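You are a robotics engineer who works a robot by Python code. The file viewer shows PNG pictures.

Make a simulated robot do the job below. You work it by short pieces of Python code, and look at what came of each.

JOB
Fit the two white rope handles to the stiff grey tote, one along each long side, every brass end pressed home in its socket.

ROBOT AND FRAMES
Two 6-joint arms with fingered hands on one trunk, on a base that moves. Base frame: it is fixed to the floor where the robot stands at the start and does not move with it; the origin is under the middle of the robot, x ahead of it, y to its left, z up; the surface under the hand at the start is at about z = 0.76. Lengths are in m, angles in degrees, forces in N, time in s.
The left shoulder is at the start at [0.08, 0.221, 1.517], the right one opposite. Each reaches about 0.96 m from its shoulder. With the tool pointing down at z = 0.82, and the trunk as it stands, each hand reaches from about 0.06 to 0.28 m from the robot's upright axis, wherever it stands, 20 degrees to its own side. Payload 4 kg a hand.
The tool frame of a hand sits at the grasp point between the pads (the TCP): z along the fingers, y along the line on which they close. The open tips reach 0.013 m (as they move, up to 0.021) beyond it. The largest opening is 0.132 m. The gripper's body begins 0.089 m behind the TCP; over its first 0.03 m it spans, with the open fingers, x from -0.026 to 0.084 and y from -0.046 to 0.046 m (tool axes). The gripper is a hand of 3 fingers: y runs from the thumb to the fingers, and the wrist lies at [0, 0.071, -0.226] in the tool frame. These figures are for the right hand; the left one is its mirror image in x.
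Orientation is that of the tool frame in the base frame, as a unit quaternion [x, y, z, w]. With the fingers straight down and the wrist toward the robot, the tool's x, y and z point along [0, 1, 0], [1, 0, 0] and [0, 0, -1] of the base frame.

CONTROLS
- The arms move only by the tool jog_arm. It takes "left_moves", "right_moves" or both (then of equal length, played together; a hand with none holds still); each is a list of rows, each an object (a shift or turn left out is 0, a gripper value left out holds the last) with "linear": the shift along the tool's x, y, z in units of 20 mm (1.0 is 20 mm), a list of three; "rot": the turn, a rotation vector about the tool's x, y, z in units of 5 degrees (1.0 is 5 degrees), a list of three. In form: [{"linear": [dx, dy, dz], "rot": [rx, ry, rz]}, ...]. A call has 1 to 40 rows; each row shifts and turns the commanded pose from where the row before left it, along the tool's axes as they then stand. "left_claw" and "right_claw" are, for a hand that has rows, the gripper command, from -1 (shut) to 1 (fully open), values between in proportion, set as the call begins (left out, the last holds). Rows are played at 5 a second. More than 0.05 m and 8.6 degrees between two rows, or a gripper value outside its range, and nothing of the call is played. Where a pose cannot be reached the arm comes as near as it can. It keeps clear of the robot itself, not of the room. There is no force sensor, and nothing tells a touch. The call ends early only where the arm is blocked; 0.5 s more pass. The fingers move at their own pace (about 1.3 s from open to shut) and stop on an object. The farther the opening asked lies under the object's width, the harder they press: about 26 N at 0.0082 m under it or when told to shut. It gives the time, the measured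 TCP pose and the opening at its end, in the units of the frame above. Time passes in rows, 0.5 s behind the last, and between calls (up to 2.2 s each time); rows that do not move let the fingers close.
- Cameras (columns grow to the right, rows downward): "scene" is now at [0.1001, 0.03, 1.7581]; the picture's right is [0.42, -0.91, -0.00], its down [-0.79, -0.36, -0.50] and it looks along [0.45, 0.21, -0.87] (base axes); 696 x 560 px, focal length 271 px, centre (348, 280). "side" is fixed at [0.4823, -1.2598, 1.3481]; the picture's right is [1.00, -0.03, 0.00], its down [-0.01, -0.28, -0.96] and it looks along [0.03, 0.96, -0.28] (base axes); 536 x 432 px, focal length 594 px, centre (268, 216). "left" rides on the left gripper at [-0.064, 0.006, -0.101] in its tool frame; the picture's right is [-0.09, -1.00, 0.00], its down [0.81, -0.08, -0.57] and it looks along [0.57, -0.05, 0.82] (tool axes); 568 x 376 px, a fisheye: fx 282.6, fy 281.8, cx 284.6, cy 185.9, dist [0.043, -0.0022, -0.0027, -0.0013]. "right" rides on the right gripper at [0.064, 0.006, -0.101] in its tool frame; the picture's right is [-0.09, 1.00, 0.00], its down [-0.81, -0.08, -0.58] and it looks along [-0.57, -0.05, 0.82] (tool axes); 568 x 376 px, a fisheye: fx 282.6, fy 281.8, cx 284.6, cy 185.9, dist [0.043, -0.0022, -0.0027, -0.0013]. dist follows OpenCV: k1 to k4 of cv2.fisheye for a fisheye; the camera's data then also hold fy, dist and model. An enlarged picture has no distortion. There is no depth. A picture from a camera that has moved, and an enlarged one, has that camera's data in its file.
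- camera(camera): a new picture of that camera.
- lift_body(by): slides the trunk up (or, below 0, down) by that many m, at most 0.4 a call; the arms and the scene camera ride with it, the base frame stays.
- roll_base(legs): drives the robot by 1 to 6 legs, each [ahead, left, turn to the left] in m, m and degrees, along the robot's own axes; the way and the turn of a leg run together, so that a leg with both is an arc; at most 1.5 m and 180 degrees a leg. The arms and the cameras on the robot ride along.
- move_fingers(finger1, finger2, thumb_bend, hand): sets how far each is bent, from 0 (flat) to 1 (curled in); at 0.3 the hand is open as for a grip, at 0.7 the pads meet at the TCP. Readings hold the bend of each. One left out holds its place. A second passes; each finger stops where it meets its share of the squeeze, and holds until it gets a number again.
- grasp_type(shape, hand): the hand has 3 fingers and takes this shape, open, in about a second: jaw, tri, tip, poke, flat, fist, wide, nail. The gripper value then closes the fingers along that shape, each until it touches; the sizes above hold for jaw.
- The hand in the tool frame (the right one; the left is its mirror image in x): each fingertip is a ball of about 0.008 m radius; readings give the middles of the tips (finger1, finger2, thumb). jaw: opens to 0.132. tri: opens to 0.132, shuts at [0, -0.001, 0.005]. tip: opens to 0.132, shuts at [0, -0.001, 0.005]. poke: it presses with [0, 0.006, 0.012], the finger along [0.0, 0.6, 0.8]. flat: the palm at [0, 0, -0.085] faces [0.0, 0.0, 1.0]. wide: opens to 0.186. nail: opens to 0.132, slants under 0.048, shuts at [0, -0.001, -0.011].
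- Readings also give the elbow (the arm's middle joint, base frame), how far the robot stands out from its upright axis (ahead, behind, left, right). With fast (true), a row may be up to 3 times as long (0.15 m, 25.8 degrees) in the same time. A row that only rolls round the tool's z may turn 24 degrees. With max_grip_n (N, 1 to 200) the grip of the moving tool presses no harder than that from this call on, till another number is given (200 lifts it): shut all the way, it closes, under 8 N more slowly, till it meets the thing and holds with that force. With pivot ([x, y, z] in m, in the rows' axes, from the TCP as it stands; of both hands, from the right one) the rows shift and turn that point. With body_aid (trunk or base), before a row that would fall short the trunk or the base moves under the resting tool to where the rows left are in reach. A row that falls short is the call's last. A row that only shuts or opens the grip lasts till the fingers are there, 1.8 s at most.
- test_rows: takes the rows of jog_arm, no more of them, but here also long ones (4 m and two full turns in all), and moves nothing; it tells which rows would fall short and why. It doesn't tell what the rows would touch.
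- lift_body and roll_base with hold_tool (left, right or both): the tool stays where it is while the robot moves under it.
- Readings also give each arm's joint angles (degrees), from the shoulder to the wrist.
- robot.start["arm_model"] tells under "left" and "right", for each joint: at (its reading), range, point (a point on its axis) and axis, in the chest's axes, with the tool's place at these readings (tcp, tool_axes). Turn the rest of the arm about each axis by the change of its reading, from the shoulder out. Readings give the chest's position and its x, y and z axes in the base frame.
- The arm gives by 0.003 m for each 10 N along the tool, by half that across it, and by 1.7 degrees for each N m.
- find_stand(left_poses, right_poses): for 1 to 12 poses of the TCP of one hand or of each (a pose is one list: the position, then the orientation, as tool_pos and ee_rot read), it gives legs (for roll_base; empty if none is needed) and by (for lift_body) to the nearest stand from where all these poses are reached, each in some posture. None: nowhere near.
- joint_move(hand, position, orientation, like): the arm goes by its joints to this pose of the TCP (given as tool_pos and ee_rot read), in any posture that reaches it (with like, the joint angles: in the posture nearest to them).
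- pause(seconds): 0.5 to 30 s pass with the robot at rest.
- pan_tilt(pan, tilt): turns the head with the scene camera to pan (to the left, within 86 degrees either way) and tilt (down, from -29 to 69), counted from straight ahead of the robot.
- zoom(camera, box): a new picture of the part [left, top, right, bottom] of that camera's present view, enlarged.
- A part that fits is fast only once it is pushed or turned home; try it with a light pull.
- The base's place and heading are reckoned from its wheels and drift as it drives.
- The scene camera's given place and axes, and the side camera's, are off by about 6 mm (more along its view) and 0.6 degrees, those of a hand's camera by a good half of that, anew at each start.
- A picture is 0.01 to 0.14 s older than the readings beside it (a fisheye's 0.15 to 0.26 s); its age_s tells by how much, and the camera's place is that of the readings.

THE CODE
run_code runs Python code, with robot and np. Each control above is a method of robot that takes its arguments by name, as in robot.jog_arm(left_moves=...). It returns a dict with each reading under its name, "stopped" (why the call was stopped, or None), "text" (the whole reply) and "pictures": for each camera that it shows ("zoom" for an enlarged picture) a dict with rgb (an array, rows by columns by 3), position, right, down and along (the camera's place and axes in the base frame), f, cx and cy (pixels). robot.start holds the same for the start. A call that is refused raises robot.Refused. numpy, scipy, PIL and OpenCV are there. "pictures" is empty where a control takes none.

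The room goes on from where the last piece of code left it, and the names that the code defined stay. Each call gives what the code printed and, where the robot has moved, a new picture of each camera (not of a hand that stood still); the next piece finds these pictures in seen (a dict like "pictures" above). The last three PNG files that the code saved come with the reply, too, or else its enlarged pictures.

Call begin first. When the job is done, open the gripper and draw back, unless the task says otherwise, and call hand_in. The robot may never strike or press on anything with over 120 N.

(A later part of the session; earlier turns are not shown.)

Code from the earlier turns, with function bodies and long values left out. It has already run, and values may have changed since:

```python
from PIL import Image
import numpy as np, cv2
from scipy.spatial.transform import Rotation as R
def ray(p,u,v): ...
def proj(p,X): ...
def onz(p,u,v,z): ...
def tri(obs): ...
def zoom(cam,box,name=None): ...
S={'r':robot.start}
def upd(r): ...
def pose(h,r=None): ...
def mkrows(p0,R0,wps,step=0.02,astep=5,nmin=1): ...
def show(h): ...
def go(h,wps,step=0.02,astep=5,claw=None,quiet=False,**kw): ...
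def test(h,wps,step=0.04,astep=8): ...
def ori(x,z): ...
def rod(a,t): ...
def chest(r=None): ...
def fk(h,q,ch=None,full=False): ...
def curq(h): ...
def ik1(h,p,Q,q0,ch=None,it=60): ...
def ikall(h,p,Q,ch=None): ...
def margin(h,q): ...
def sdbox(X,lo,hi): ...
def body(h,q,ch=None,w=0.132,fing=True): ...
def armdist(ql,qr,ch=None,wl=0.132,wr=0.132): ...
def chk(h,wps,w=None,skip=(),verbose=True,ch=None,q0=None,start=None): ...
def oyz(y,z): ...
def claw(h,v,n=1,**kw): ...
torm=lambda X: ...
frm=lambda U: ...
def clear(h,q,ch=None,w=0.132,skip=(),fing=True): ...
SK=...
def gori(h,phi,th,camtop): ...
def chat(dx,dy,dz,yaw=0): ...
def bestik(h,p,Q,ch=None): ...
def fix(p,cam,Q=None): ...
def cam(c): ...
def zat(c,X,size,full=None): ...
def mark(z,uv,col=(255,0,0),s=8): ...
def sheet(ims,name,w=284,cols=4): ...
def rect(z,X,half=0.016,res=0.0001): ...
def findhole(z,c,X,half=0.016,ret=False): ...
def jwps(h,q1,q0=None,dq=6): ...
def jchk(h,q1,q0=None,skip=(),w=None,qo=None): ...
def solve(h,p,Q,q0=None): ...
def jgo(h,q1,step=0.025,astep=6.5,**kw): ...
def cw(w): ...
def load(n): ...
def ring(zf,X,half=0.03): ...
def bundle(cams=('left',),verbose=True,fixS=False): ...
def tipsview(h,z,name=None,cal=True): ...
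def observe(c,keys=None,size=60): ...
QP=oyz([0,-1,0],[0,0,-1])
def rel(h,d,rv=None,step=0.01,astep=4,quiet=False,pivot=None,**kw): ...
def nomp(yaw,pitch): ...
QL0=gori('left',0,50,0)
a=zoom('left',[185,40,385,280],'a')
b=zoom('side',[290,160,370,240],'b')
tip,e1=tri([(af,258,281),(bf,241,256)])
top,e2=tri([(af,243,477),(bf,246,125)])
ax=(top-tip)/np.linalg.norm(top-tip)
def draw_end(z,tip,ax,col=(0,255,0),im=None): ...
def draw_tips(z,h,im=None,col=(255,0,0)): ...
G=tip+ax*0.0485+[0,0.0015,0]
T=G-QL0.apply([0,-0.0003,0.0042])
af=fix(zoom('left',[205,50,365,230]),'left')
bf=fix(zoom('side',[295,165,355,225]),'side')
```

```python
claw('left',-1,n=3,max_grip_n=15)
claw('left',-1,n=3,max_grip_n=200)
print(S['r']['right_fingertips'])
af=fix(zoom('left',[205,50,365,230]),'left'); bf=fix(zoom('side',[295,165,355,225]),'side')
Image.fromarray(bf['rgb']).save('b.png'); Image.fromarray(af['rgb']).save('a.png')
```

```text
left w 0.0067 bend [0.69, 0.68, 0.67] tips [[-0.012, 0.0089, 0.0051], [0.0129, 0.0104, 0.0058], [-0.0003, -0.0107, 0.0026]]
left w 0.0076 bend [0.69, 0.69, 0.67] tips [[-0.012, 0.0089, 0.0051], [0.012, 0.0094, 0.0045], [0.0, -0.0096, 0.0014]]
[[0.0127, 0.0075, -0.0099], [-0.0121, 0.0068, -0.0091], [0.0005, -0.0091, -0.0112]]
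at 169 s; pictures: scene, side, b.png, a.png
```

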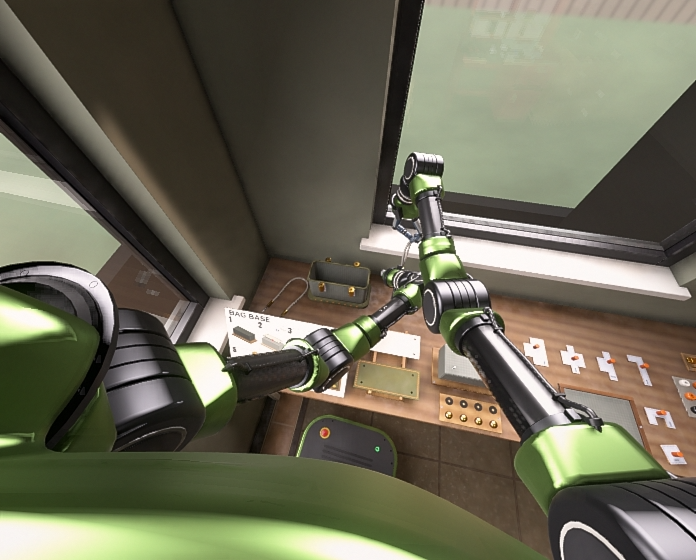

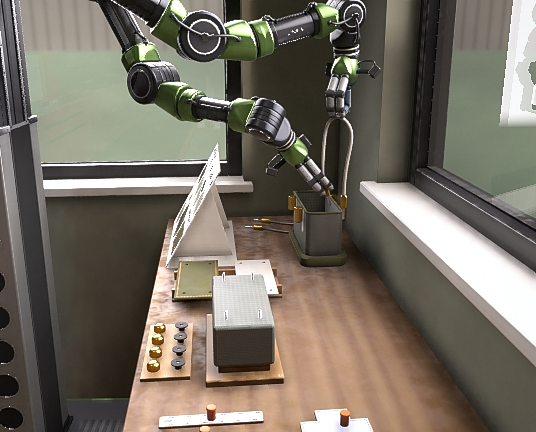

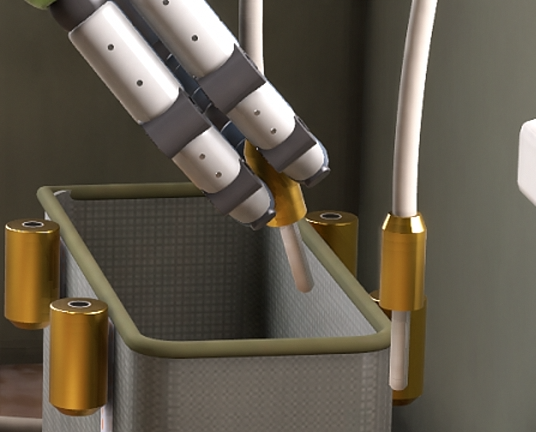

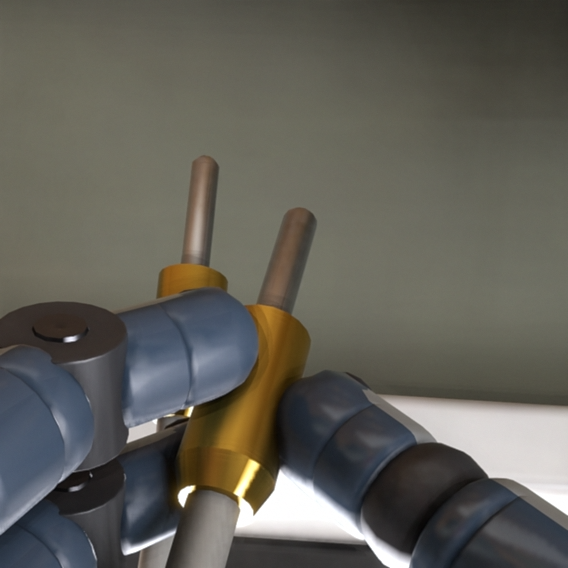

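```python
upd(robot.pause(seconds=4)); print(S['r']['left_fingertips'])
af2=fix(zoom('left',[205,50,365,230]),'left'); bf2=fix(zoom('side',[295,165,355,225]),'side')
Image.fromarray(bf2['rgb']).save('b.png'); Image.fromarray(af2['rgb']).save('a.png')
```

```text
[[-0.012, 0.0089, 0.0051], [0.0123, 0.0099, 0.0053], [0.0, -0.0096, 0.0014]]
at 173 s; pictures: scene, side, b.png, a.png
```

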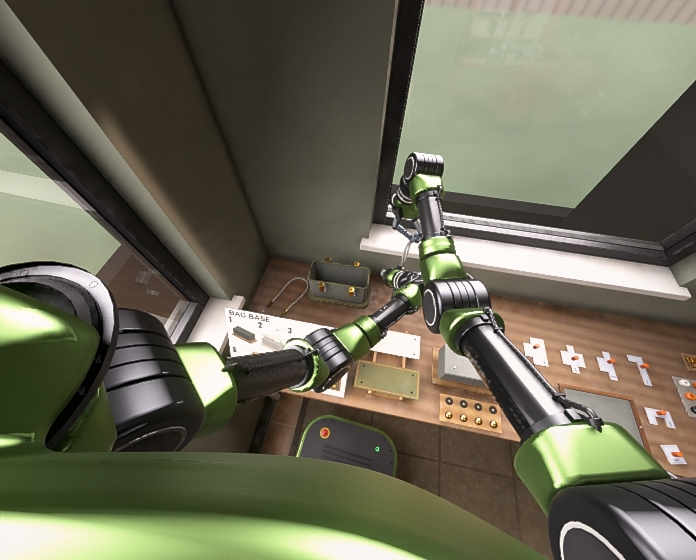

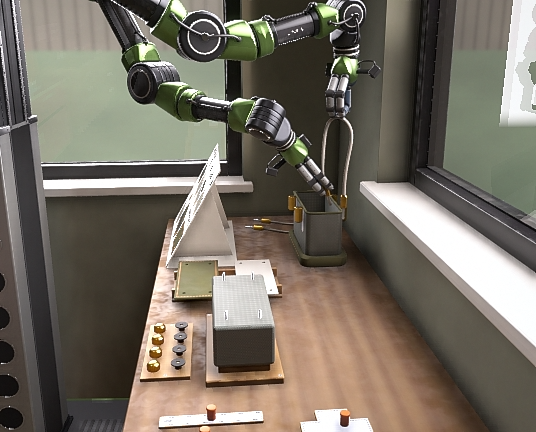

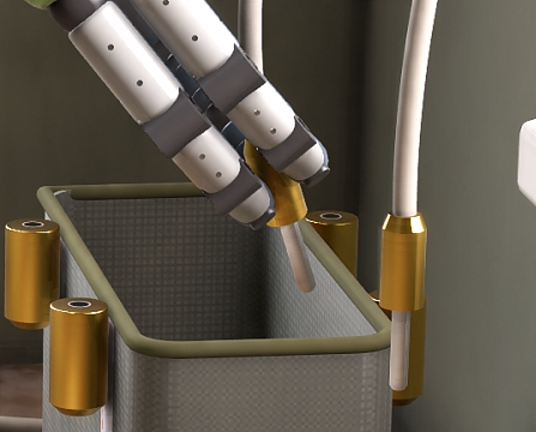

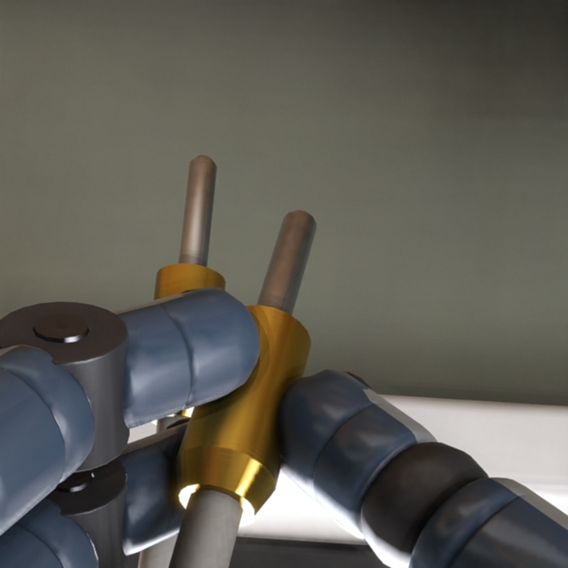

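```python
def axis_from(lines):
    N=[]
    for z,a_,b_ in lines:
        n=np.cross(ray(z,*a_)[1],ray(z,*b_)[1]); N.append(n/np.linalg.norm(n))
    v=np.linalg.svd(np.array(N))[2][-1]; return v*np.sign(v[2])
tip,e=tri([(af2,301,213),(bf2,307,290)]); ax=axis_from([(af2,(301,213),(215,500)),(bf2,(307,290),(288,226))])
print(tip,e,ax)
p,Q=pose('left'); HOLD={'left':(Q.inv().apply(tip-p),Q.inv().apply(ax))}; print(HOLD)
Image.fromarray(draw_end(bf2,tip,ax)).save('b.png'); Image.fromarray(draw_end(af2,tip,ax)).save('a.png')
def upright(h,phi):
    """tool orientation with the held pin straight down; heading phi is taken from the tool y axis"""
    t,a_=HOLD[h]; Q0=gori(h,phi,65,0); v=Q0.apply(a_); w=np.cross(v,[0,0,1.]); ang=np.arctan2(np.linalg.norm(w),v[2])
    return R.from_rotvec(w/max(np.linalg.norm(w),1e-9)*ang)*Q0
def tcp_for(h,tipw,Q): return np.array(tipw)-Q.apply(HOLD[h][0])
for phi in(-45,-30,-15,0,20):
    Qi=upright('left',phi); T=tcp_for('left',SK['WL']+[0,0,-0.03],Qi)
    for dz in(0.05,0):
        ch=chat(-0.011,0.163,dz); q,e=ik1('left',T,Qi,[0,25,60,-30,-60,-90],ch); print(phi,dz,Qi.apply([0,0,1]).round(2),q.round(0),round(e,4),clear('left',q,ch,0.01,('tote',)))
```

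```text
[0.6723 0.1451 0.9554] [0.0004, 0.0004] [-0.3042 -0.1734  0.9367]
{'left': (array([-0.0177, -0.0043,  0.0463]), array([ 0.3678,  0.1733, -0.9136]))}
-45 0.05 [ 0.15 -0.38 -0.91] [   8.   39.   31.   -8.  -35. -127.] 0.0001 (0.016, 'palm', 'pier')
-45 0 [ 0.15 -0.38 -0.91] [   8.   34.   49.   -6.  -48. -130.] 0.0 (0.016, 'palm', 'pier')
-30 0.05 [ 0.24 -0.32 -0.91] [   6.   36.   38.  -22.  -42. -103.] 0.0001 (0.031, 'palm', 'pier')
-30 0 [ 0.24 -0.32 -0.91] [   6.   32.   53.  -18.  -53. -109.] 0.0 (0.031, 'palm', 'pier')
-15 0.05 [ 0.32 -0.25 -0.91] [  3.  35.  39. -31. -50. -83.] 0.0 (0.038, 'tip', 'wall_low')
-15 0 [ 0.32 -0.25 -0.91] [  3.  31.  55. -27. -60. -90.] 0.0001 (0.038, 'tip', 'wall_low')
0 0.05 [ 0.37 -0.16 -0.91] [  1.  36.  37. -36. -59. -66.] 0.0001 (0.035, 'tip', 'wall_low')
0 0 [ 0.37 -0.16 -0.91] [  1.  32.  53. -33. -69. -73.] 0.0 (0.035, 'tip', 'wall_low')
20 0.05 [ 0.41 -0.02 -0.91] [ -2.  42.  25. -39. -68. -43.] 0.0001 (0.033, 'tip', 'pier')
20 0 [ 0.41 -0.02 -0.91] [ -2.  35.  47. -36. -79. -52.] 0.0 (0.033, 'tip', 'pier')
at 173 s; pictures: b.png, a.png
```

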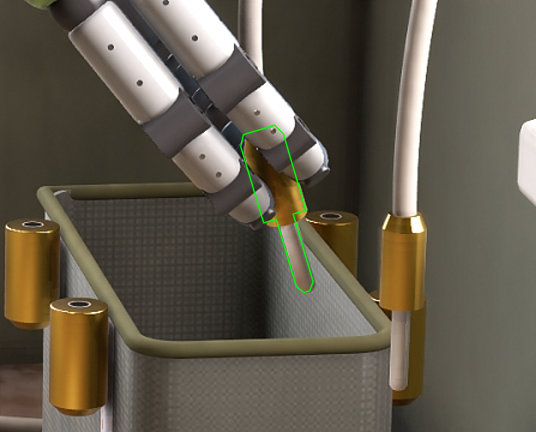

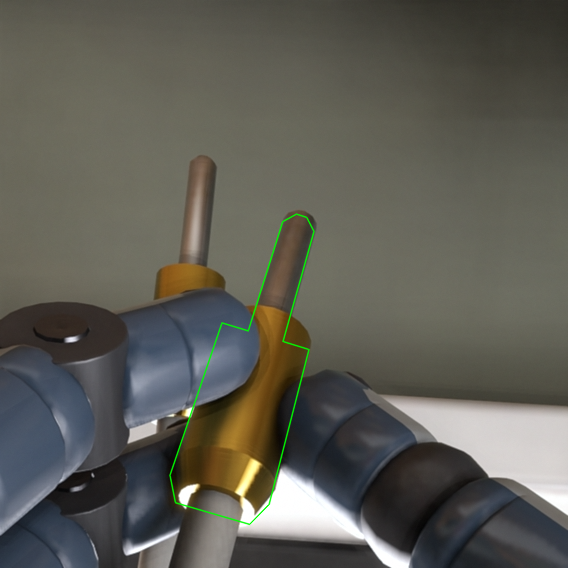

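```python
def sim2(steps,wl=0.01,wr=0.01):
    ql,qr=curq('left'),curq('right'); cur={'left':pose('left'),'right':pose('right')}; off=np.array([0.004,0,-0.003])
    for st in steps:
        worst=[(9,),(9,),(9,)];mm=999;me=0
        for t in np.linspace(0,1,16)[1:]:
            qq={'left':ql,'right':qr}
            for h in st:
                p0,Q0=cur[h]; p1,Q1=st[h]; qq[h],e=ik1(h,p0+(np.array(p1)-p0)*t-off,Q0*R.from_rotvec((Q0.inv()*Q1).as_rotvec()*t),qq[h]); me=max(me,e); mm=min(mm,margin(h,qq[h]))
            ql,qr=qq['left'],qq['right']
            worst=[min(worst[0],clear('left',ql,None,wl)),min(worst[1],clear('right',qr,None,wr)),min(worst[2],armdist(ql,qr,None,wl,wr))]
        for h in st: cur[h]=(np.array(st[h][0]),st[h][1])
        print(ql.round(0),qr.round(0),'m',round(mm),'e',round(me,4),worst)
def go2(st,step=0.008,astep=3,**kw):
    n=1
    for h in st:
        p,Q=pose(h); n=max(n,len(mkrows(p,Q,[st[h]],step,astep)))
    rows={h:mkrows(*pose(h),[st[h]],1,999,nmin=n) for h in st}
    for i in range(0,n,40):
        r=upd(robot.jog_arm(**{h+'_moves':rows[h][i:i+40] for h in st},**kw))
        if r.get('stopped'): break
    for h in st: show(h)
QLu=upright('left',-15)
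Qr2=R.from_euler('z',-25,degrees=True)*R.from_euler('x',15,degrees=True)*QP
steps=[{'left':([0.655,0.22,1.03],QL0),'right':([0.68,0.11,1.16],Qr2)},
       {'left':([0.655,0.225,1.12],upright('left',-15)),'right':([0.68,0.085,1.16],Qr2)},
       {'left':([0.665,0.215,1.20],R.from_euler('y',-15,degrees=True)*QLu),'right':([0.68,0.085,1.15],Qr2)}]
sim2(steps)
```

```text
[-28.  18.  76. -53. -85. -46.] [ -6.  31.  82.  45. -81. 127.] m 21 e 0.0 [(0.102, 'tip', 'tote'), (0.097, 'palm', 'pier'), (0.044, 'wrist', 'fore')]
[-19.  25.  89. -32. -95. -85.] [ -3.  31.  82.  47. -83. 125.] m 20 e 0.0 [(0.109, 'tip', 'tote'), (0.147, 'cam', 'window'), (0.08, 'wrist', 'palm')]
[-21.  22. 102. -38. -92. -82.] [ -3.  30.  81.  47. -82. 124.] m 20 e 0.0 [(0.118, 'tip', 'pier'), (0.149, 'cam', 'window'), (0.074, 'fing', 'palm')]
at 173 s; pictures: none, as the robot has not moved
```

```python
steps=[{'left':([0.655,0.20,1.045],QL0),'right':([0.68,0.11,1.16],R.from_euler('z',-25,degrees=True)*R.from_euler('x',-5,degrees=True)*QP)},
       {'left':([0.655,0.215,1.12],upright('left',-15)),'right':([0.68,0.09,1.16],Qr2)},
       {'left':([0.665,0.205,1.19],R.from_euler('y',-15,degrees=True)*QLu),'right':([0.68,0.09,1.15],Qr2)}]
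sim2(steps)
go2(steps[0]); go2(steps[1])
b=zoom('side',[260,60,420,260],'b')
```

```text
[-30.  19.  76. -53. -87. -47.] [-12.  39.  73.  27. -89. 132.] m 21 e 0.0001 [(0.107, 'tip', 'sill'), (0.096, 'palm', 'pier'), (0.034, 'wrist', 'fore')]
[-20.  25.  88. -32. -96. -84.] [ -4.  31.  82.  46. -82. 126.] m 19 e 0.0001 [(0.127, 'fing', 'pier'), (0.13, 'cam', 'window'), (0.044, 'wrist', 'fore')]
[-23.  22. 100. -38. -91. -81.] [ -4.  30.  81.  47. -81. 124.] m 20 e 0.0 [(0.122, 'tip', 'pier'), (0.148, 'cam', 'window'), (0.06, 'fing', 'fing')]
left t 176.1 pos [0.6526 0.2    1.0449] x [0.762 0.003 0.647] z [ 0.647  0.003 -0.762] w 0.0069 q [-30.1, 19.2, 0.0, 76.5, -53.8, -87.4, -46.0]
right t 176.1 pos [0.6798 0.1103 1.1609] x [ 0.906 -0.422 -0.003] z [-0.04  -0.079 -0.996] w 0.0 q [-12.1, 39.5, 0.0, 72.6, 27.2, -89.4, 132.3]
left t 179.1 pos [0.6569 0.2145 1.1198] x [ 0.915 -0.176  0.364] z [ 0.317 -0.246 -0.916] w 0.0076 q [-19.8, 25.5, 0.0, 87.4, -32.6, -95.4, -83.7]
right t 179.1 pos [0.6794 0.0919 1.16  ] x [ 0.906 -0.424  0.004] z [ 0.112  0.231 -0.966] w 0.0 q [-3.9, 30.7, 0.0, 82.6, 46.2, -81.9, 125.5]
at 179 s; pictures: scene, right, left, side, b.png
```

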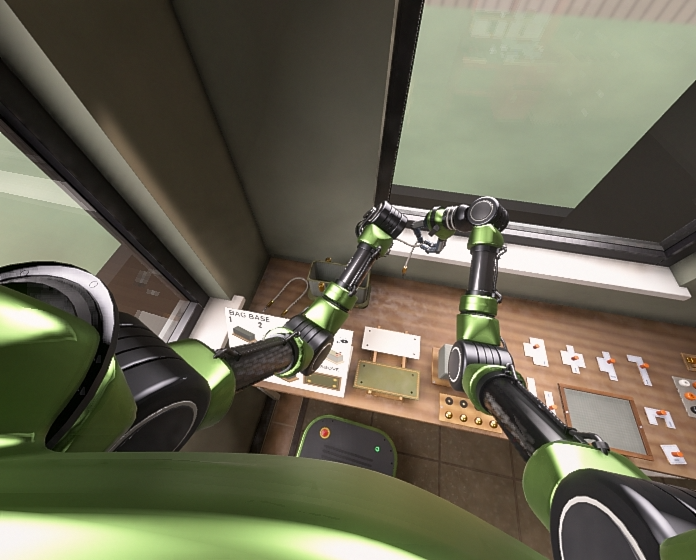

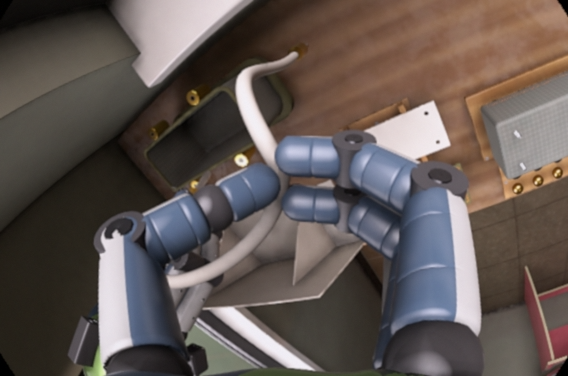

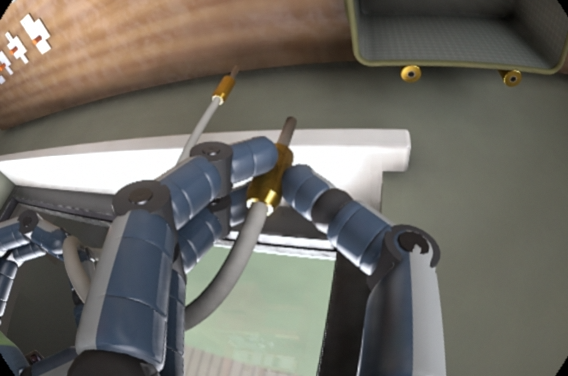

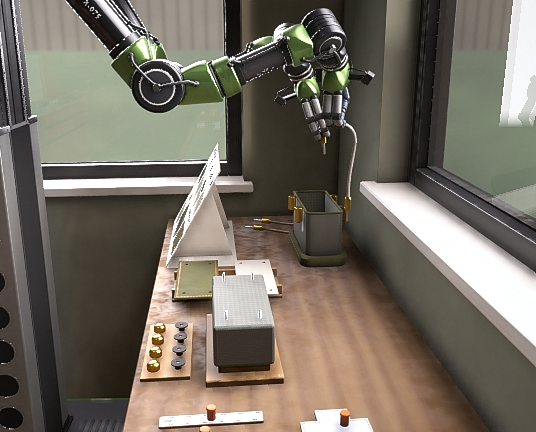

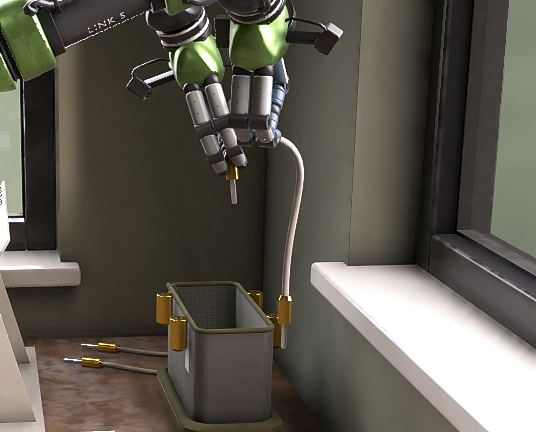

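```python
go2(steps[2])
b=zoom('side',[260,40,420,240],'a')
claw('right',cw(0.02),n=3,max_grip_n=200); claw('right',cw(0.04),n=2)
upd(robot.pause(seconds=2))
b=zoom('side',[260,40,420,240],'b')
```

```text
left t 182.4 pos [0.6631 0.2056 1.1899] x [ 0.787 -0.175  0.592] z [ 0.544 -0.256 -0.799] w 0.0076 q [-22.4, 21.8, 0.0, 100.2, -38.0, -91.1, -80.8]
right t 182.4 pos [0.679  0.0892 1.1497] x [ 0.905 -0.425 -0.004] z [ 0.108  0.24  -0.965] w 0.0 q [-3.6, 30.3, 0.0, 81.3, 46.9, -81.0, 124.3]
right w 0.021 bend [0.7, 0.7, 0.48] tips [[0.0116, 0.0173, -0.0097], [-0.0115, 0.0185, -0.0109], [-0.0007, -0.0198, -0.0116]]
right w 0.0405 bend [0.62, 0.62, 0.48] tips [[0.0121, 0.0279, -0.0114], [-0.0122, 0.0272, -0.0109], [-0.0003, -0.0289, -0.0127]]
at 189 s; pictures: scene, right, left, side, a.png, b.png
```

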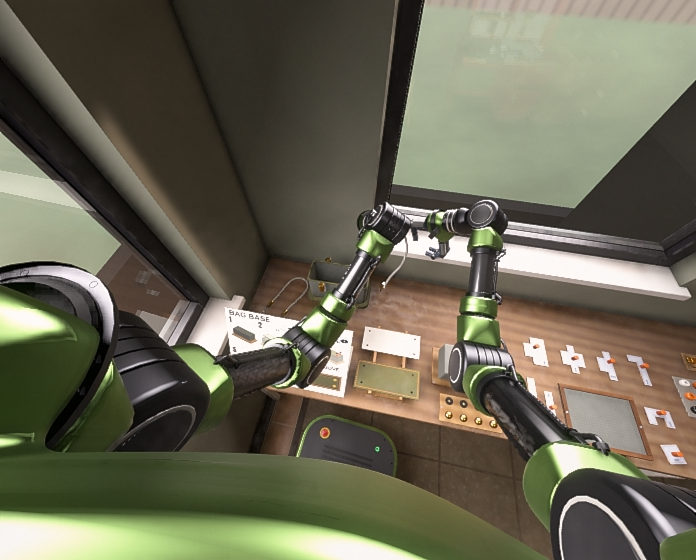

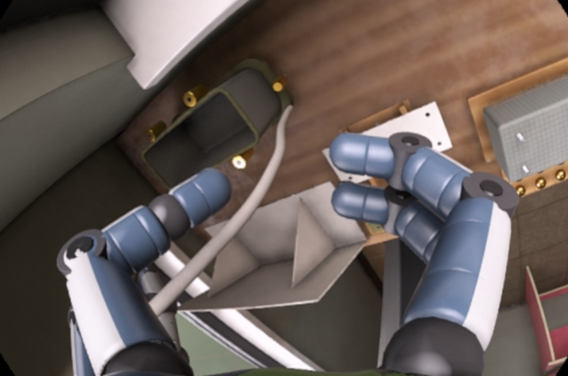

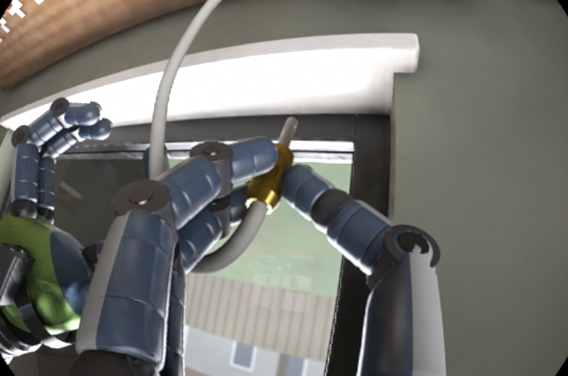

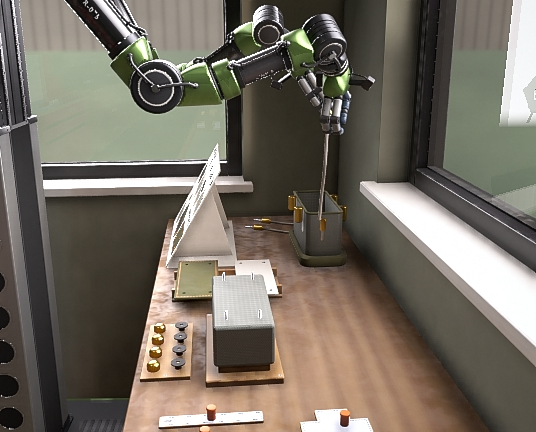

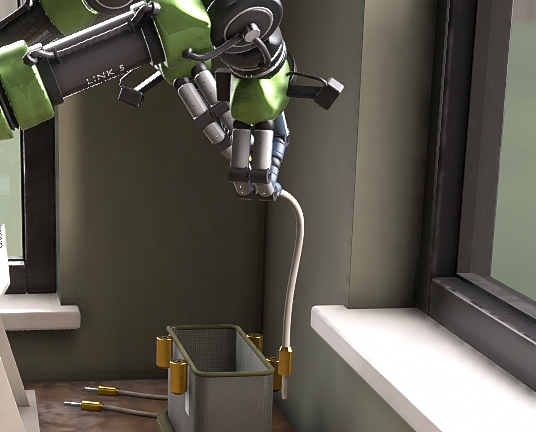

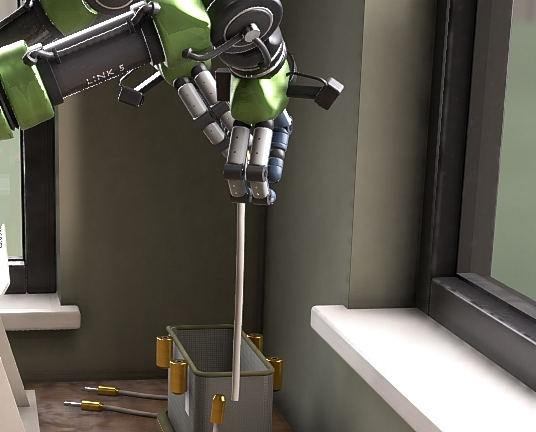

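```python
rel('right',[0,-0.06,0.0],step=0.015)
upd(robot.pause(seconds=6))
ims=[]
for i in range(4):
    ims.append(zoom('side',[280,170,370,260])['rgb']); upd(robot.pause(seconds=0.5))
sheet(ims,'a',w=400,cols=2)
```

```text
right t 193.7 pos [0.68   0.0289 1.15  ] x [ 0.906 -0.423 -0.004] z [ 0.108  0.24  -0.965] w 0.0405 q [2.7, 30.4, 0.0, 81.3, 49.7, -85.4, 120.4]
at 207 s; pictures: scene, right, side, a.png
```

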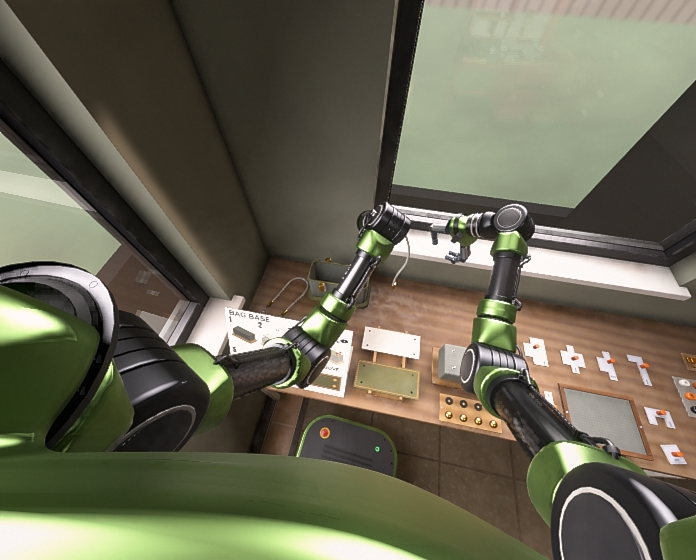

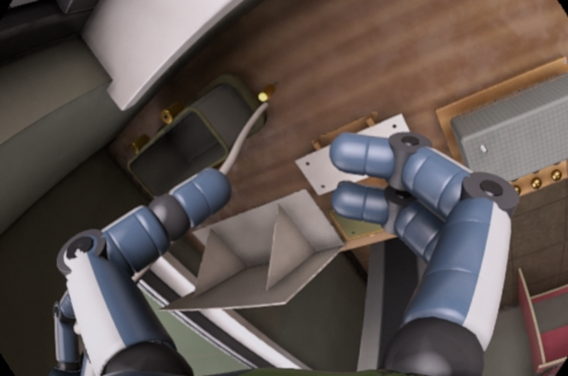

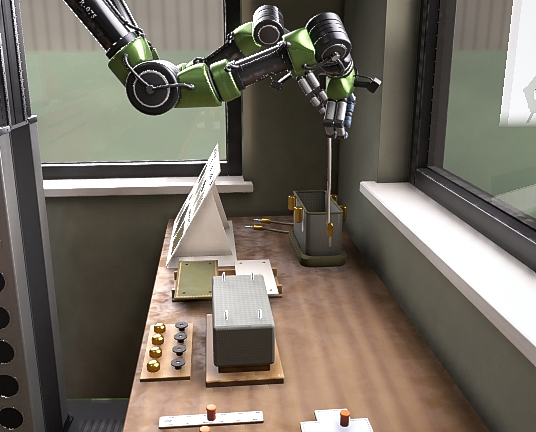

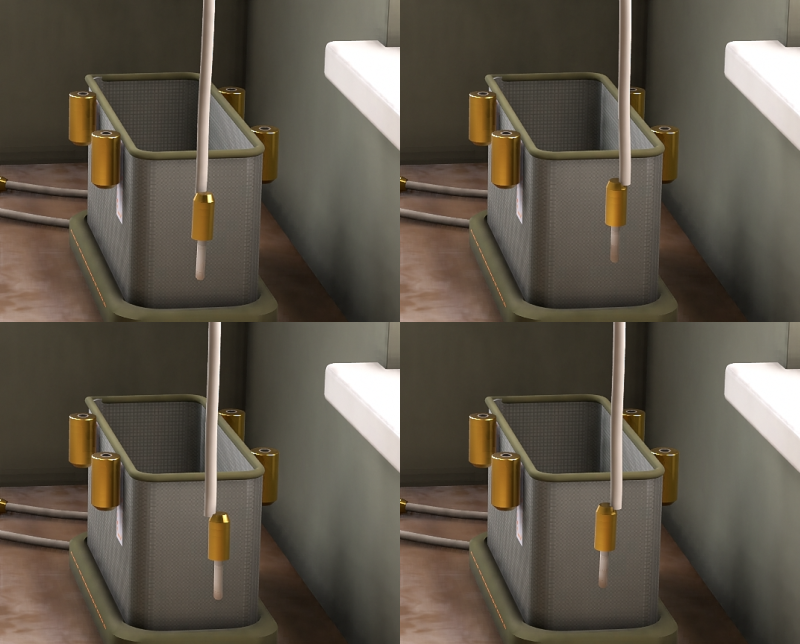

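```python
t,a_=HOLD['left']; HOLD['right']=(t*[-1,1,1],a_*[-1,1,1])
for k in('WR','NR'):
  for phi in(15,30,45,60):
    Qi=upright('right',phi); T=tcp_for('right',SK[k]+[0,0,-0.03],Qi)
    for dz in(0.05,0,-0.04):
        ch=chat(-0.011,0.163,dz); q,e=ik1('right',T,Qi,[-25,25,60,-30,-60,-90],ch)
        if e<1e-3: print(k,phi,dz,Qi.apply([0,0,1]).round(2),q.round(0),clear('right',q,ch,0.035,('tote',))); break
upd(robot.grasp_type(shape='jaw',hand='right')); claw('right',cw(0.04))
QR0=gori('right',35,50,0)
p,Q=pose('right')
qb=solve('right',[0.60,0.0,1.0],QR0,np.array([-15,10,90,-30,-60,-90.])); print(qb.round(0),jchk('right',qb))
wr=[([0.61,0.07,0.93],QR0),([0.655,0.13,0.90],QR0)]
p,Rt=fk('right',qb); chk('right',wr,q0=qb,start=(p+[0.004,0,-0.003],R.from_matrix(Rt)))
print([w[0].round(3).tolist() for w in jwps('right',qb)[::4]])
```

```text
NR 15 0.05 [ 0.32  0.25 -0.91] [-39.  38.  34. -38. -72. -44.] (0.09, 'cam', 'sign')
NR 30 0.05 [ 0.24  0.32 -0.91] [-37.  33.  41. -37. -65. -60.] (0.101, 'cam', 'sign')
NR 45 0.05 [ 0.15  0.38 -0.91] [-34.  32.  45. -33. -56. -77.] (0.108, 'fore', 'sign')
NR 60 0.05 [ 0.05  0.4  -0.91] [-32.  32.  45. -25. -48. -96.] (0.113, 'fing', 'sill')
right w 0.0408 bend [0.58, 0.58, 0.58] tips [[0.0121, 0.0281, 0.0047], [-0.0116, 0.0284, 0.005], [0.0004, -0.0295, 0.0038]]
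[ -6.  -2.  96. -27. -46. -94.] ((0.122, 'tip', 'sill'), (0.121, 'fing', 'cam'), 46)
[0.61 0.07 0.93] q [-16.   4.  78. -43. -41. -72.] margin 54.4 err 0.0 jump 5 (0.087, 'cam', 'box') (0.179, 'cam', 'wrist')
[0.655 0.13  0.9  ] q [-21.  16.  56. -54. -39. -55.] margin 54.0 err 0.0 jump 5 (0.071, 'tip', 'tote') (0.133, 'cam', 'wrist')
[[0.686, 0.02, 1.14], [0.715, -0.014, 1.118], [0.736, -0.037, 1.114], [0.748, -0.046, 1.121], [0.747, -0.037, 1.127], [0.734, -0.016, 1.123], [0.708, 0.008, 1.103], [0.672, 0.022, 1.069], [0.631, 0.018, 1.028]]
at 215 s; pictures: scene, side
```

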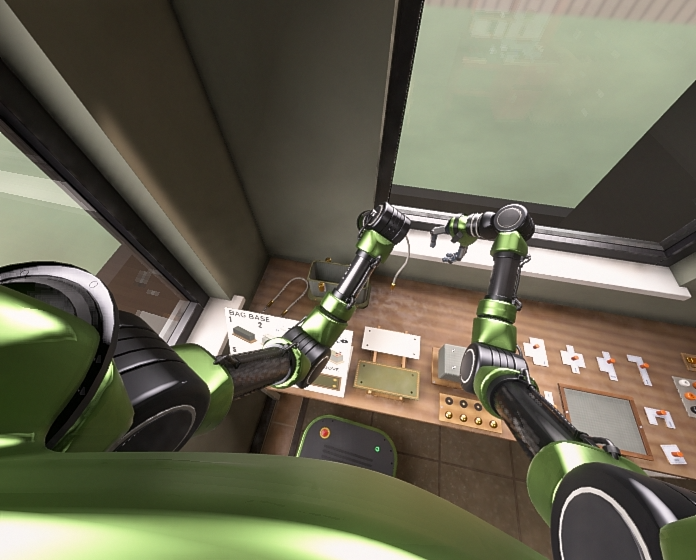

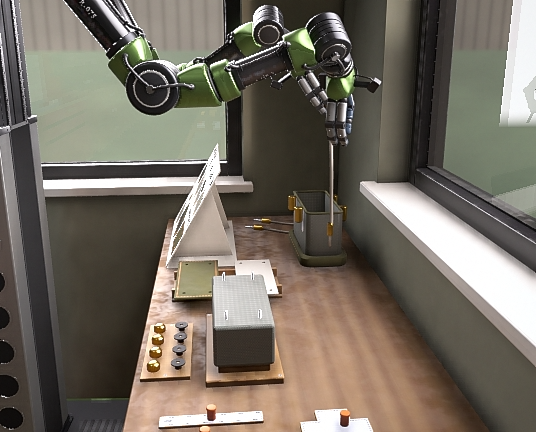

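```python
for phi in(30,45,60):
    Qi=upright('right',phi); T=tcp_for('right',SK['WR']+[0,0,-0.03],Qi)
    for dz in(-0.08,-0.12,-0.15):
        ch=chat(-0.011,0.163,dz); q,e=ik1('right',T,Qi,[-25,25,60,-30,-60,-90],ch)
        print(phi,dz,round(e,4),q.round(0),clear('right',q,ch,0.035,('tote',)))
QR0=gori('right',45,50,0)
qb=solve('right',[0.60,0.0,1.0],QR0,np.array([-15,10,90,-30,-60,-90.])); print(qb.round(0),jchk('right',qb))
jgo('right',qb)
wr=[([0.615,0.085,0.905],QR0)]; ok,_=chk('right',wr)
if ok: go('right',wr)
upd(robot.pause(seconds=25))
ims=[]
for i in range(3):
    ims.append(zoom('right',[185,40,385,280])['rgb']); upd(robot.pause(seconds=0.5))
sheet(ims,'a',w=380,cols=3)
```

```text
30 -0.08 0.0053 [-31.  63.   8. -37. -58. -63.] (0.015, 'fing', 'sill')
30 -0.12 0.0001 [-31.  55.  31. -33. -70. -72.] (0.011, 'fing', 'sill')
30 -0.15 0.0 [-31.  53.  39. -32. -76. -76.] (0.011, 'fing', 'sill')
45 -0.08 0.0012 [-29.  61.  12. -32. -50. -80.] (0.001, 'fing', 'sill')
45 -0.12 0.0 [-29.  53.  34. -28. -63. -89.] (0.0, 'fing', 'sill')
45 -0.15 0.0 [-29.  52.  42. -26. -69. -92.] (0.0, 'fing', 'sill')
60 -0.08 0.003 [ -27.   61.   12.  -24.  -43. -100.] (-0.008, 'fing', 'sill')
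60 -0.12 0.0001 [ -27.   54.   33.  -19.  -56. -107.] (-0.011, 'fing', 'sill')
60 -0.15 0.0 [ -27.   53.   40.  -18.  -62. -109.] (-0.011, 'fing', 'sill')
[  -1.   -1.   95.  -11.  -41. -114.] ((0.125, 'tip', 'window'), (0.123, 'fing', 'cam'), 41)
right t 233.0 pos [ 0.6017 -0.0012  1.0008] x [-0.537 -0.542 -0.647] z [ 0.456  0.459 -0.763] w 0.0397 q [-1.2, -0.8, 0.0, 94.5, -10.6, -40.1, -114.3]
[0.615 0.085 0.905] q [-14.   6.  70. -36. -30. -82.] margin 55.2 err 0.0 jump 6 (0.069, 'cam', 'box') (0.195, 'cam', 'wrist')
right t 235.8 pos [0.6128 0.085  0.9044] x [-0.545 -0.545 -0.637] z [ 0.455  0.446 -0.771] w 0.0397 q [-13.7, 6.1, 0.0, 70.4, -37.5, -29.7, -81.1]
at 262 s; pictures: scene, right, side, a.png
```

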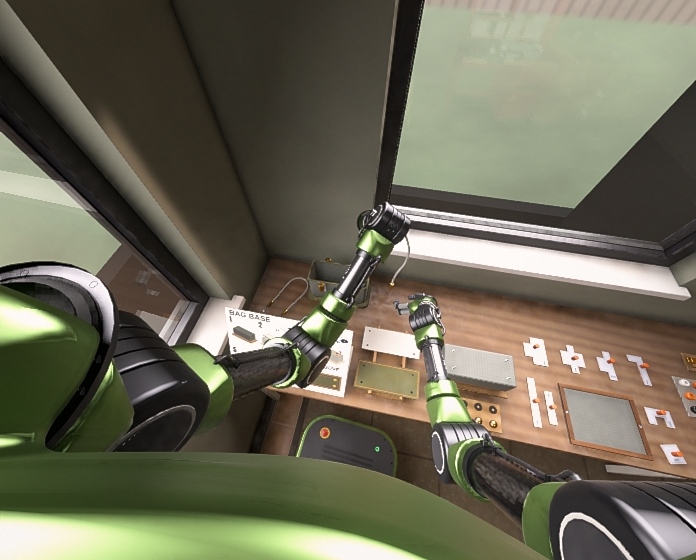

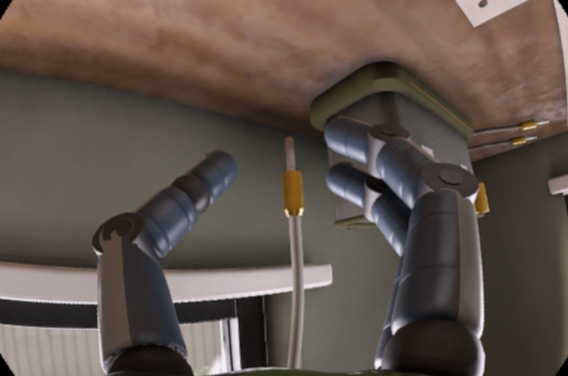

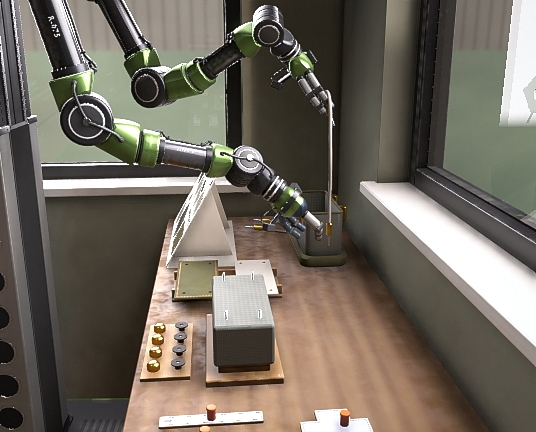

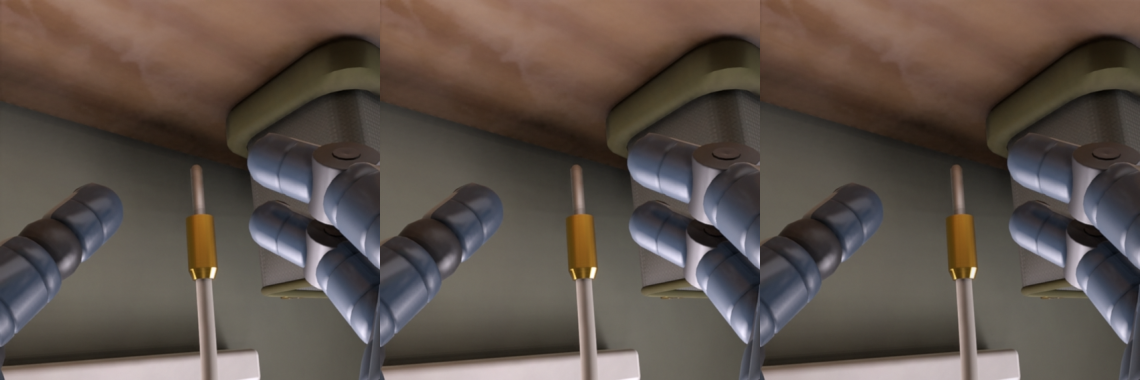

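```python
af=fix(zoom('right',[235,115,350,230],'a'),'right'); bf=fix(zoom('side',[300,205,360,255],'b'),'side')
```

```text
at 262 s; pictures: a.png, b.png
```

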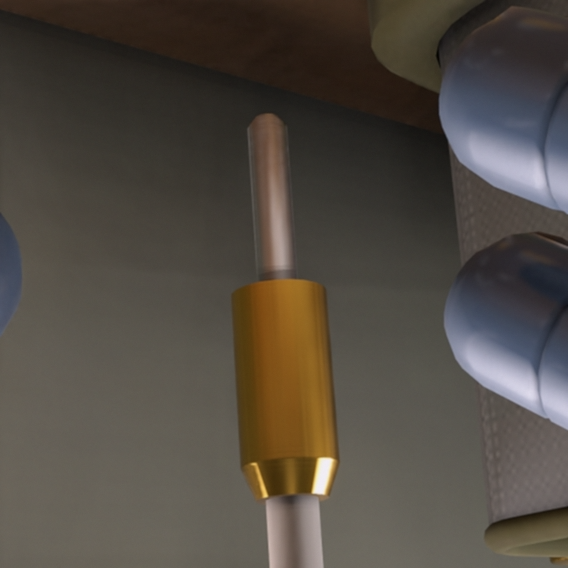

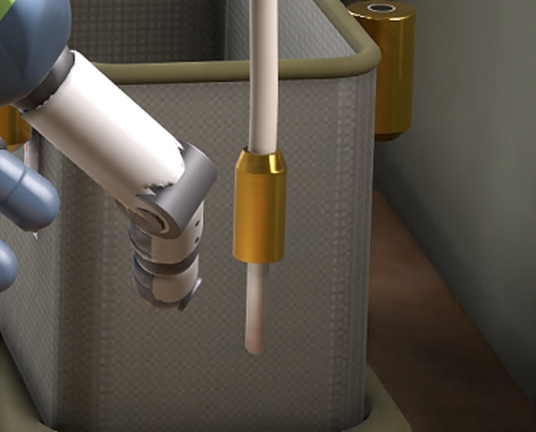

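```python
tip,e1=tri([(af,267,115),(bf,255,353)]); top,e2=tri([(af,293,497),(bf,262,150)])
print(tip,e1,top,e2,np.linalg.norm(top-tip)); ax=(top-tip)/np.linalg.norm(top-tip); print(ax)
G=tip+ax*0.0485
T=G-QR0.apply([0,-0.0003,0.0042])
ok,_=chk('right',[(T,QR0)])
f=np.array([0.707,0.707,0])
go('right',[(T-0.03*f,QR0),(T,QR0)],step=0.008)
af=fix(zoom('right',[205,50,365,230]),'right'); bf=fix(zoom('side',[300,205,360,255]),'side')
Image.fromarray(draw_tips(bf,'right',draw_end(bf,tip,ax))).save('b.png'); Image.fromarray(draw_tips(af,'right',draw_end(af,tip,ax))).save('a.png')
```

```text
[0.6709 0.1447 0.8502] [0.001, 0.001] [0.6707 0.1438 0.9127] [0.0009, 0.0009] 0.0625378033979188
[-0.0041 -0.015   0.9999]
[0.6686 0.1423 0.9019] q [-19.  19.  52. -48. -29. -67.] margin 50.3 err 0.0001 jump 6 (0.061, 'tip', 'tote') (0.131, 'fing', 'wrist')
right t 264.9 pos [0.6697 0.1432 0.9013] x [-0.539 -0.54  -0.647] z [ 0.456  0.46  -0.762] w 0.0397 q [-18.7, 19.2, 0.0, 51.6, -48.7, -28.1, -66.2]
at 265 s; pictures: scene, right, side, b.png, a.png
```

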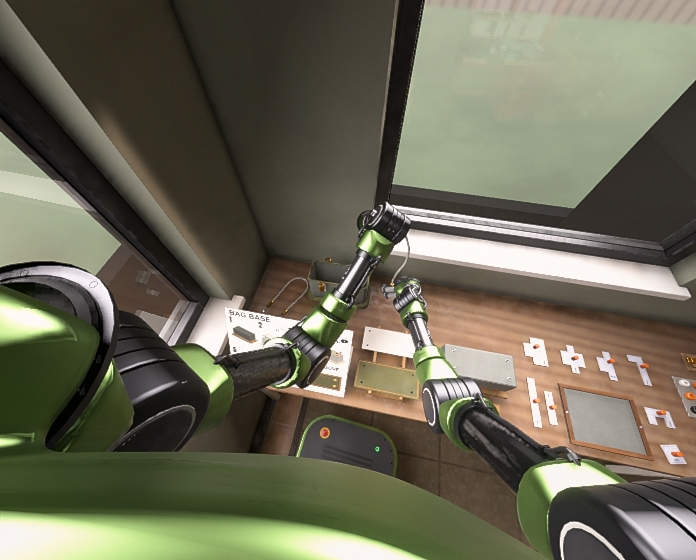

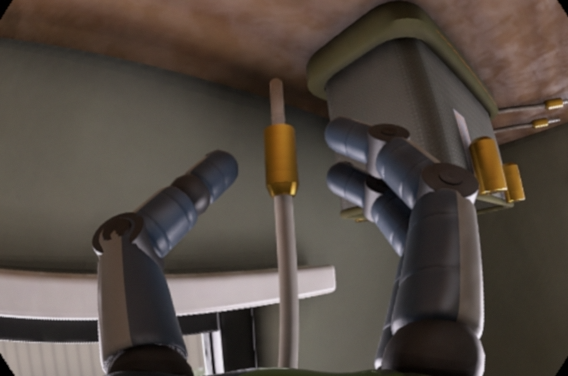

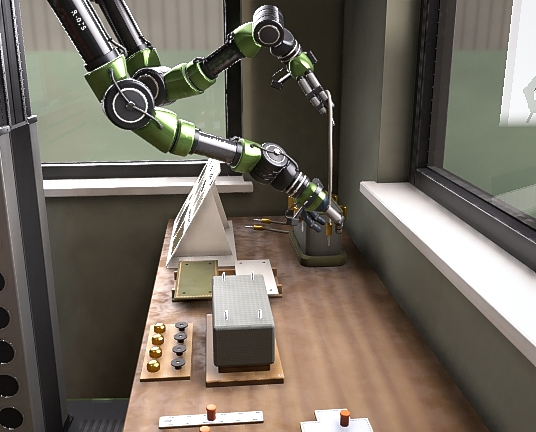

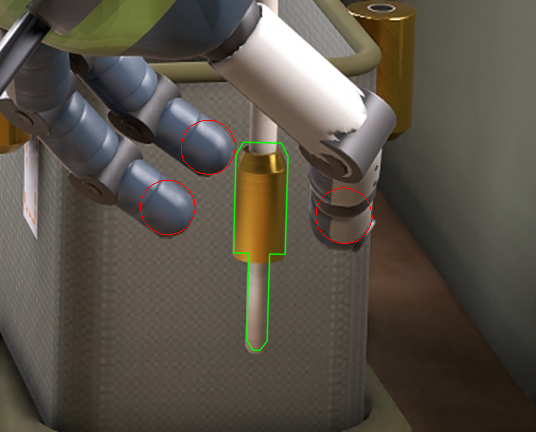

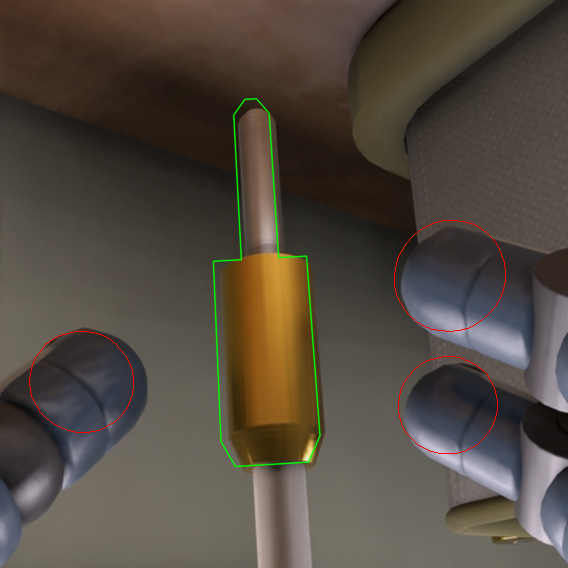

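```python
claw('right',-1,n=4,max_grip_n=6)
claw('right',-1,n=3,max_grip_n=10)
af=fix(zoom('right',[205,50,365,230]),'right'); bf=fix(zoom('side',[300,205,360,255]),'side')
Image.fromarray(bf['rgb']).save('b.png'); Image.fromarray(af['rgb']).save('a.png'); print(S['r']['left_fingertips'])
```

```text
right w 0.0058 bend [0.69, 0.7, 0.67] tips [[0.0125, 0.0102, 0.006], [-0.0118, 0.0078, 0.0049], [-0.0007, -0.0139, 0.004]]
right w 0.0048 bend [0.68, 0.71, 0.67] tips [[0.0125, 0.0102, 0.006], [-0.0123, 0.0071, 0.0054], [0.0006, -0.013, 0.0048]]
[[-0.0122, 0.0081, 0.005], [0.0123, 0.0099, 0.0053], [0.0, -0.0097, 0.0022]]
at 268 s; pictures: scene, right, side, b.png, a.png
```

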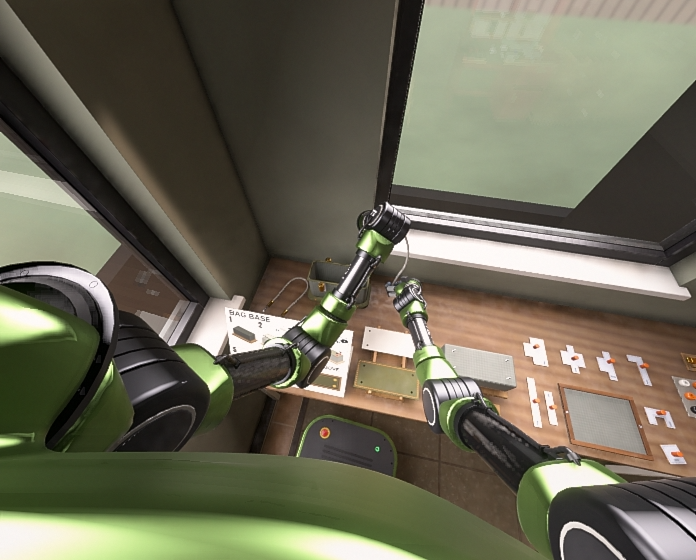

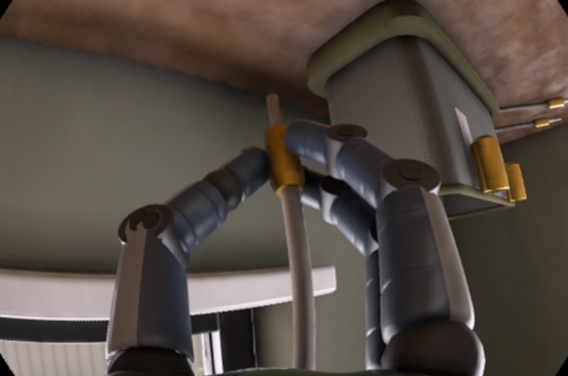

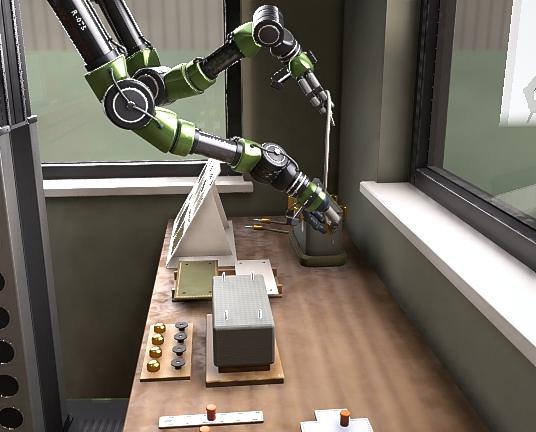

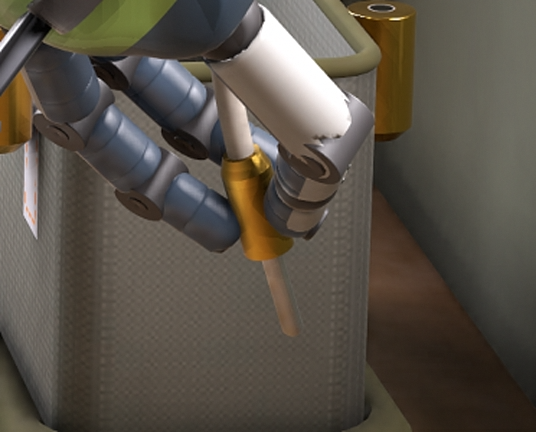

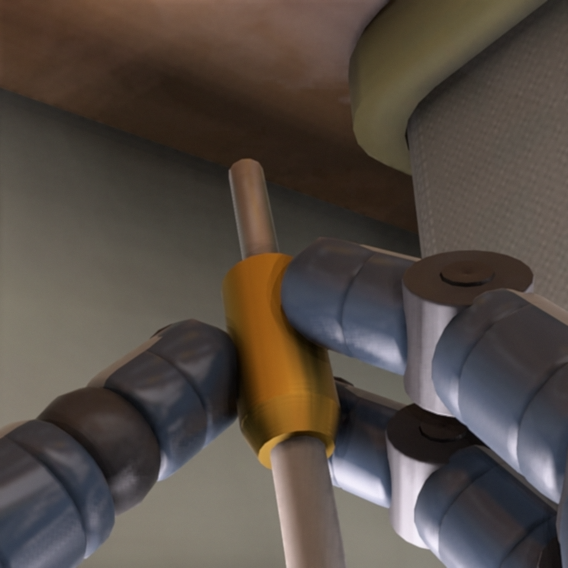

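```python
tip,e=tri([(af,246,163),(bf,291,335)]); ax=axis_from([(af,(246,163),(299,445)),(bf,(291,335),(240,160))])
print(tip,e,ax)
p,Q=pose('right'); HOLD['right']=(Q.inv().apply(tip-p),Q.inv().apply(ax)); print(HOLD)
Image.fromarray(draw_end(bf,tip,ax)).save('b.png'); Image.fromarray(draw_end(af,tip,ax)).save('a.png')
QLi=upright('left',-10)
TL=tcp_for('left',SK['WL']+[0,0,0.03],QLi)
steps=[{'right':([0.66,0.13,0.98],QR0),'left':([0.665,0.26,1.19],pose('left')[1])},
       {'right':([0.67,0.16,1.02],QR0),'left':([0.68,0.37,1.10],QLi)},
       {'right':([0.68,0.18,1.02],QR0),'left':(TL,QLi)}]
sim2(steps); print(TL)
```

```text
[0.6826 0.1527 0.8525] [0.0007, 0.0007] [-0.2943 -0.147   0.9443]
{'left': (array([-0.0177, -0.0043,  0.0463]), array([ 0.3678,  0.1733, -0.9136])), 'right': (array([ 0.0192, -0.0024,  0.0477]), array([-0.3716,  0.1072, -0.9222]))}
[-16.  20. 103. -34. -89. -86.] [-18.  12.  75. -32. -41. -87.] m 24 e 0.0002 [(0.11, 'tip', 'pier'), (0.073, 'tip', 'tote'), (0.132, 'fing', 'wrist')]
[ -3.  24.  86. -28. -88. -91.] [-21.  15.  78. -31. -47. -88.] m 26 e 0.0002 [(0.085, 'tip', 'pier'), (0.095, 'tip', 'sill'), (0.146, 'fing', 'wrist')]
[  3.  30.  58. -29. -65. -86.] [-22.  18.  74. -33. -47. -85.] m 29 e 0.0002 [(0.041, 'tip', 'pier'), (0.087, 'tip', 'sill'), (0.152, 'fore', 'wrist')]
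[0.7193 0.4275 0.9899]
at 268 s; pictures: b.png, a.png
```

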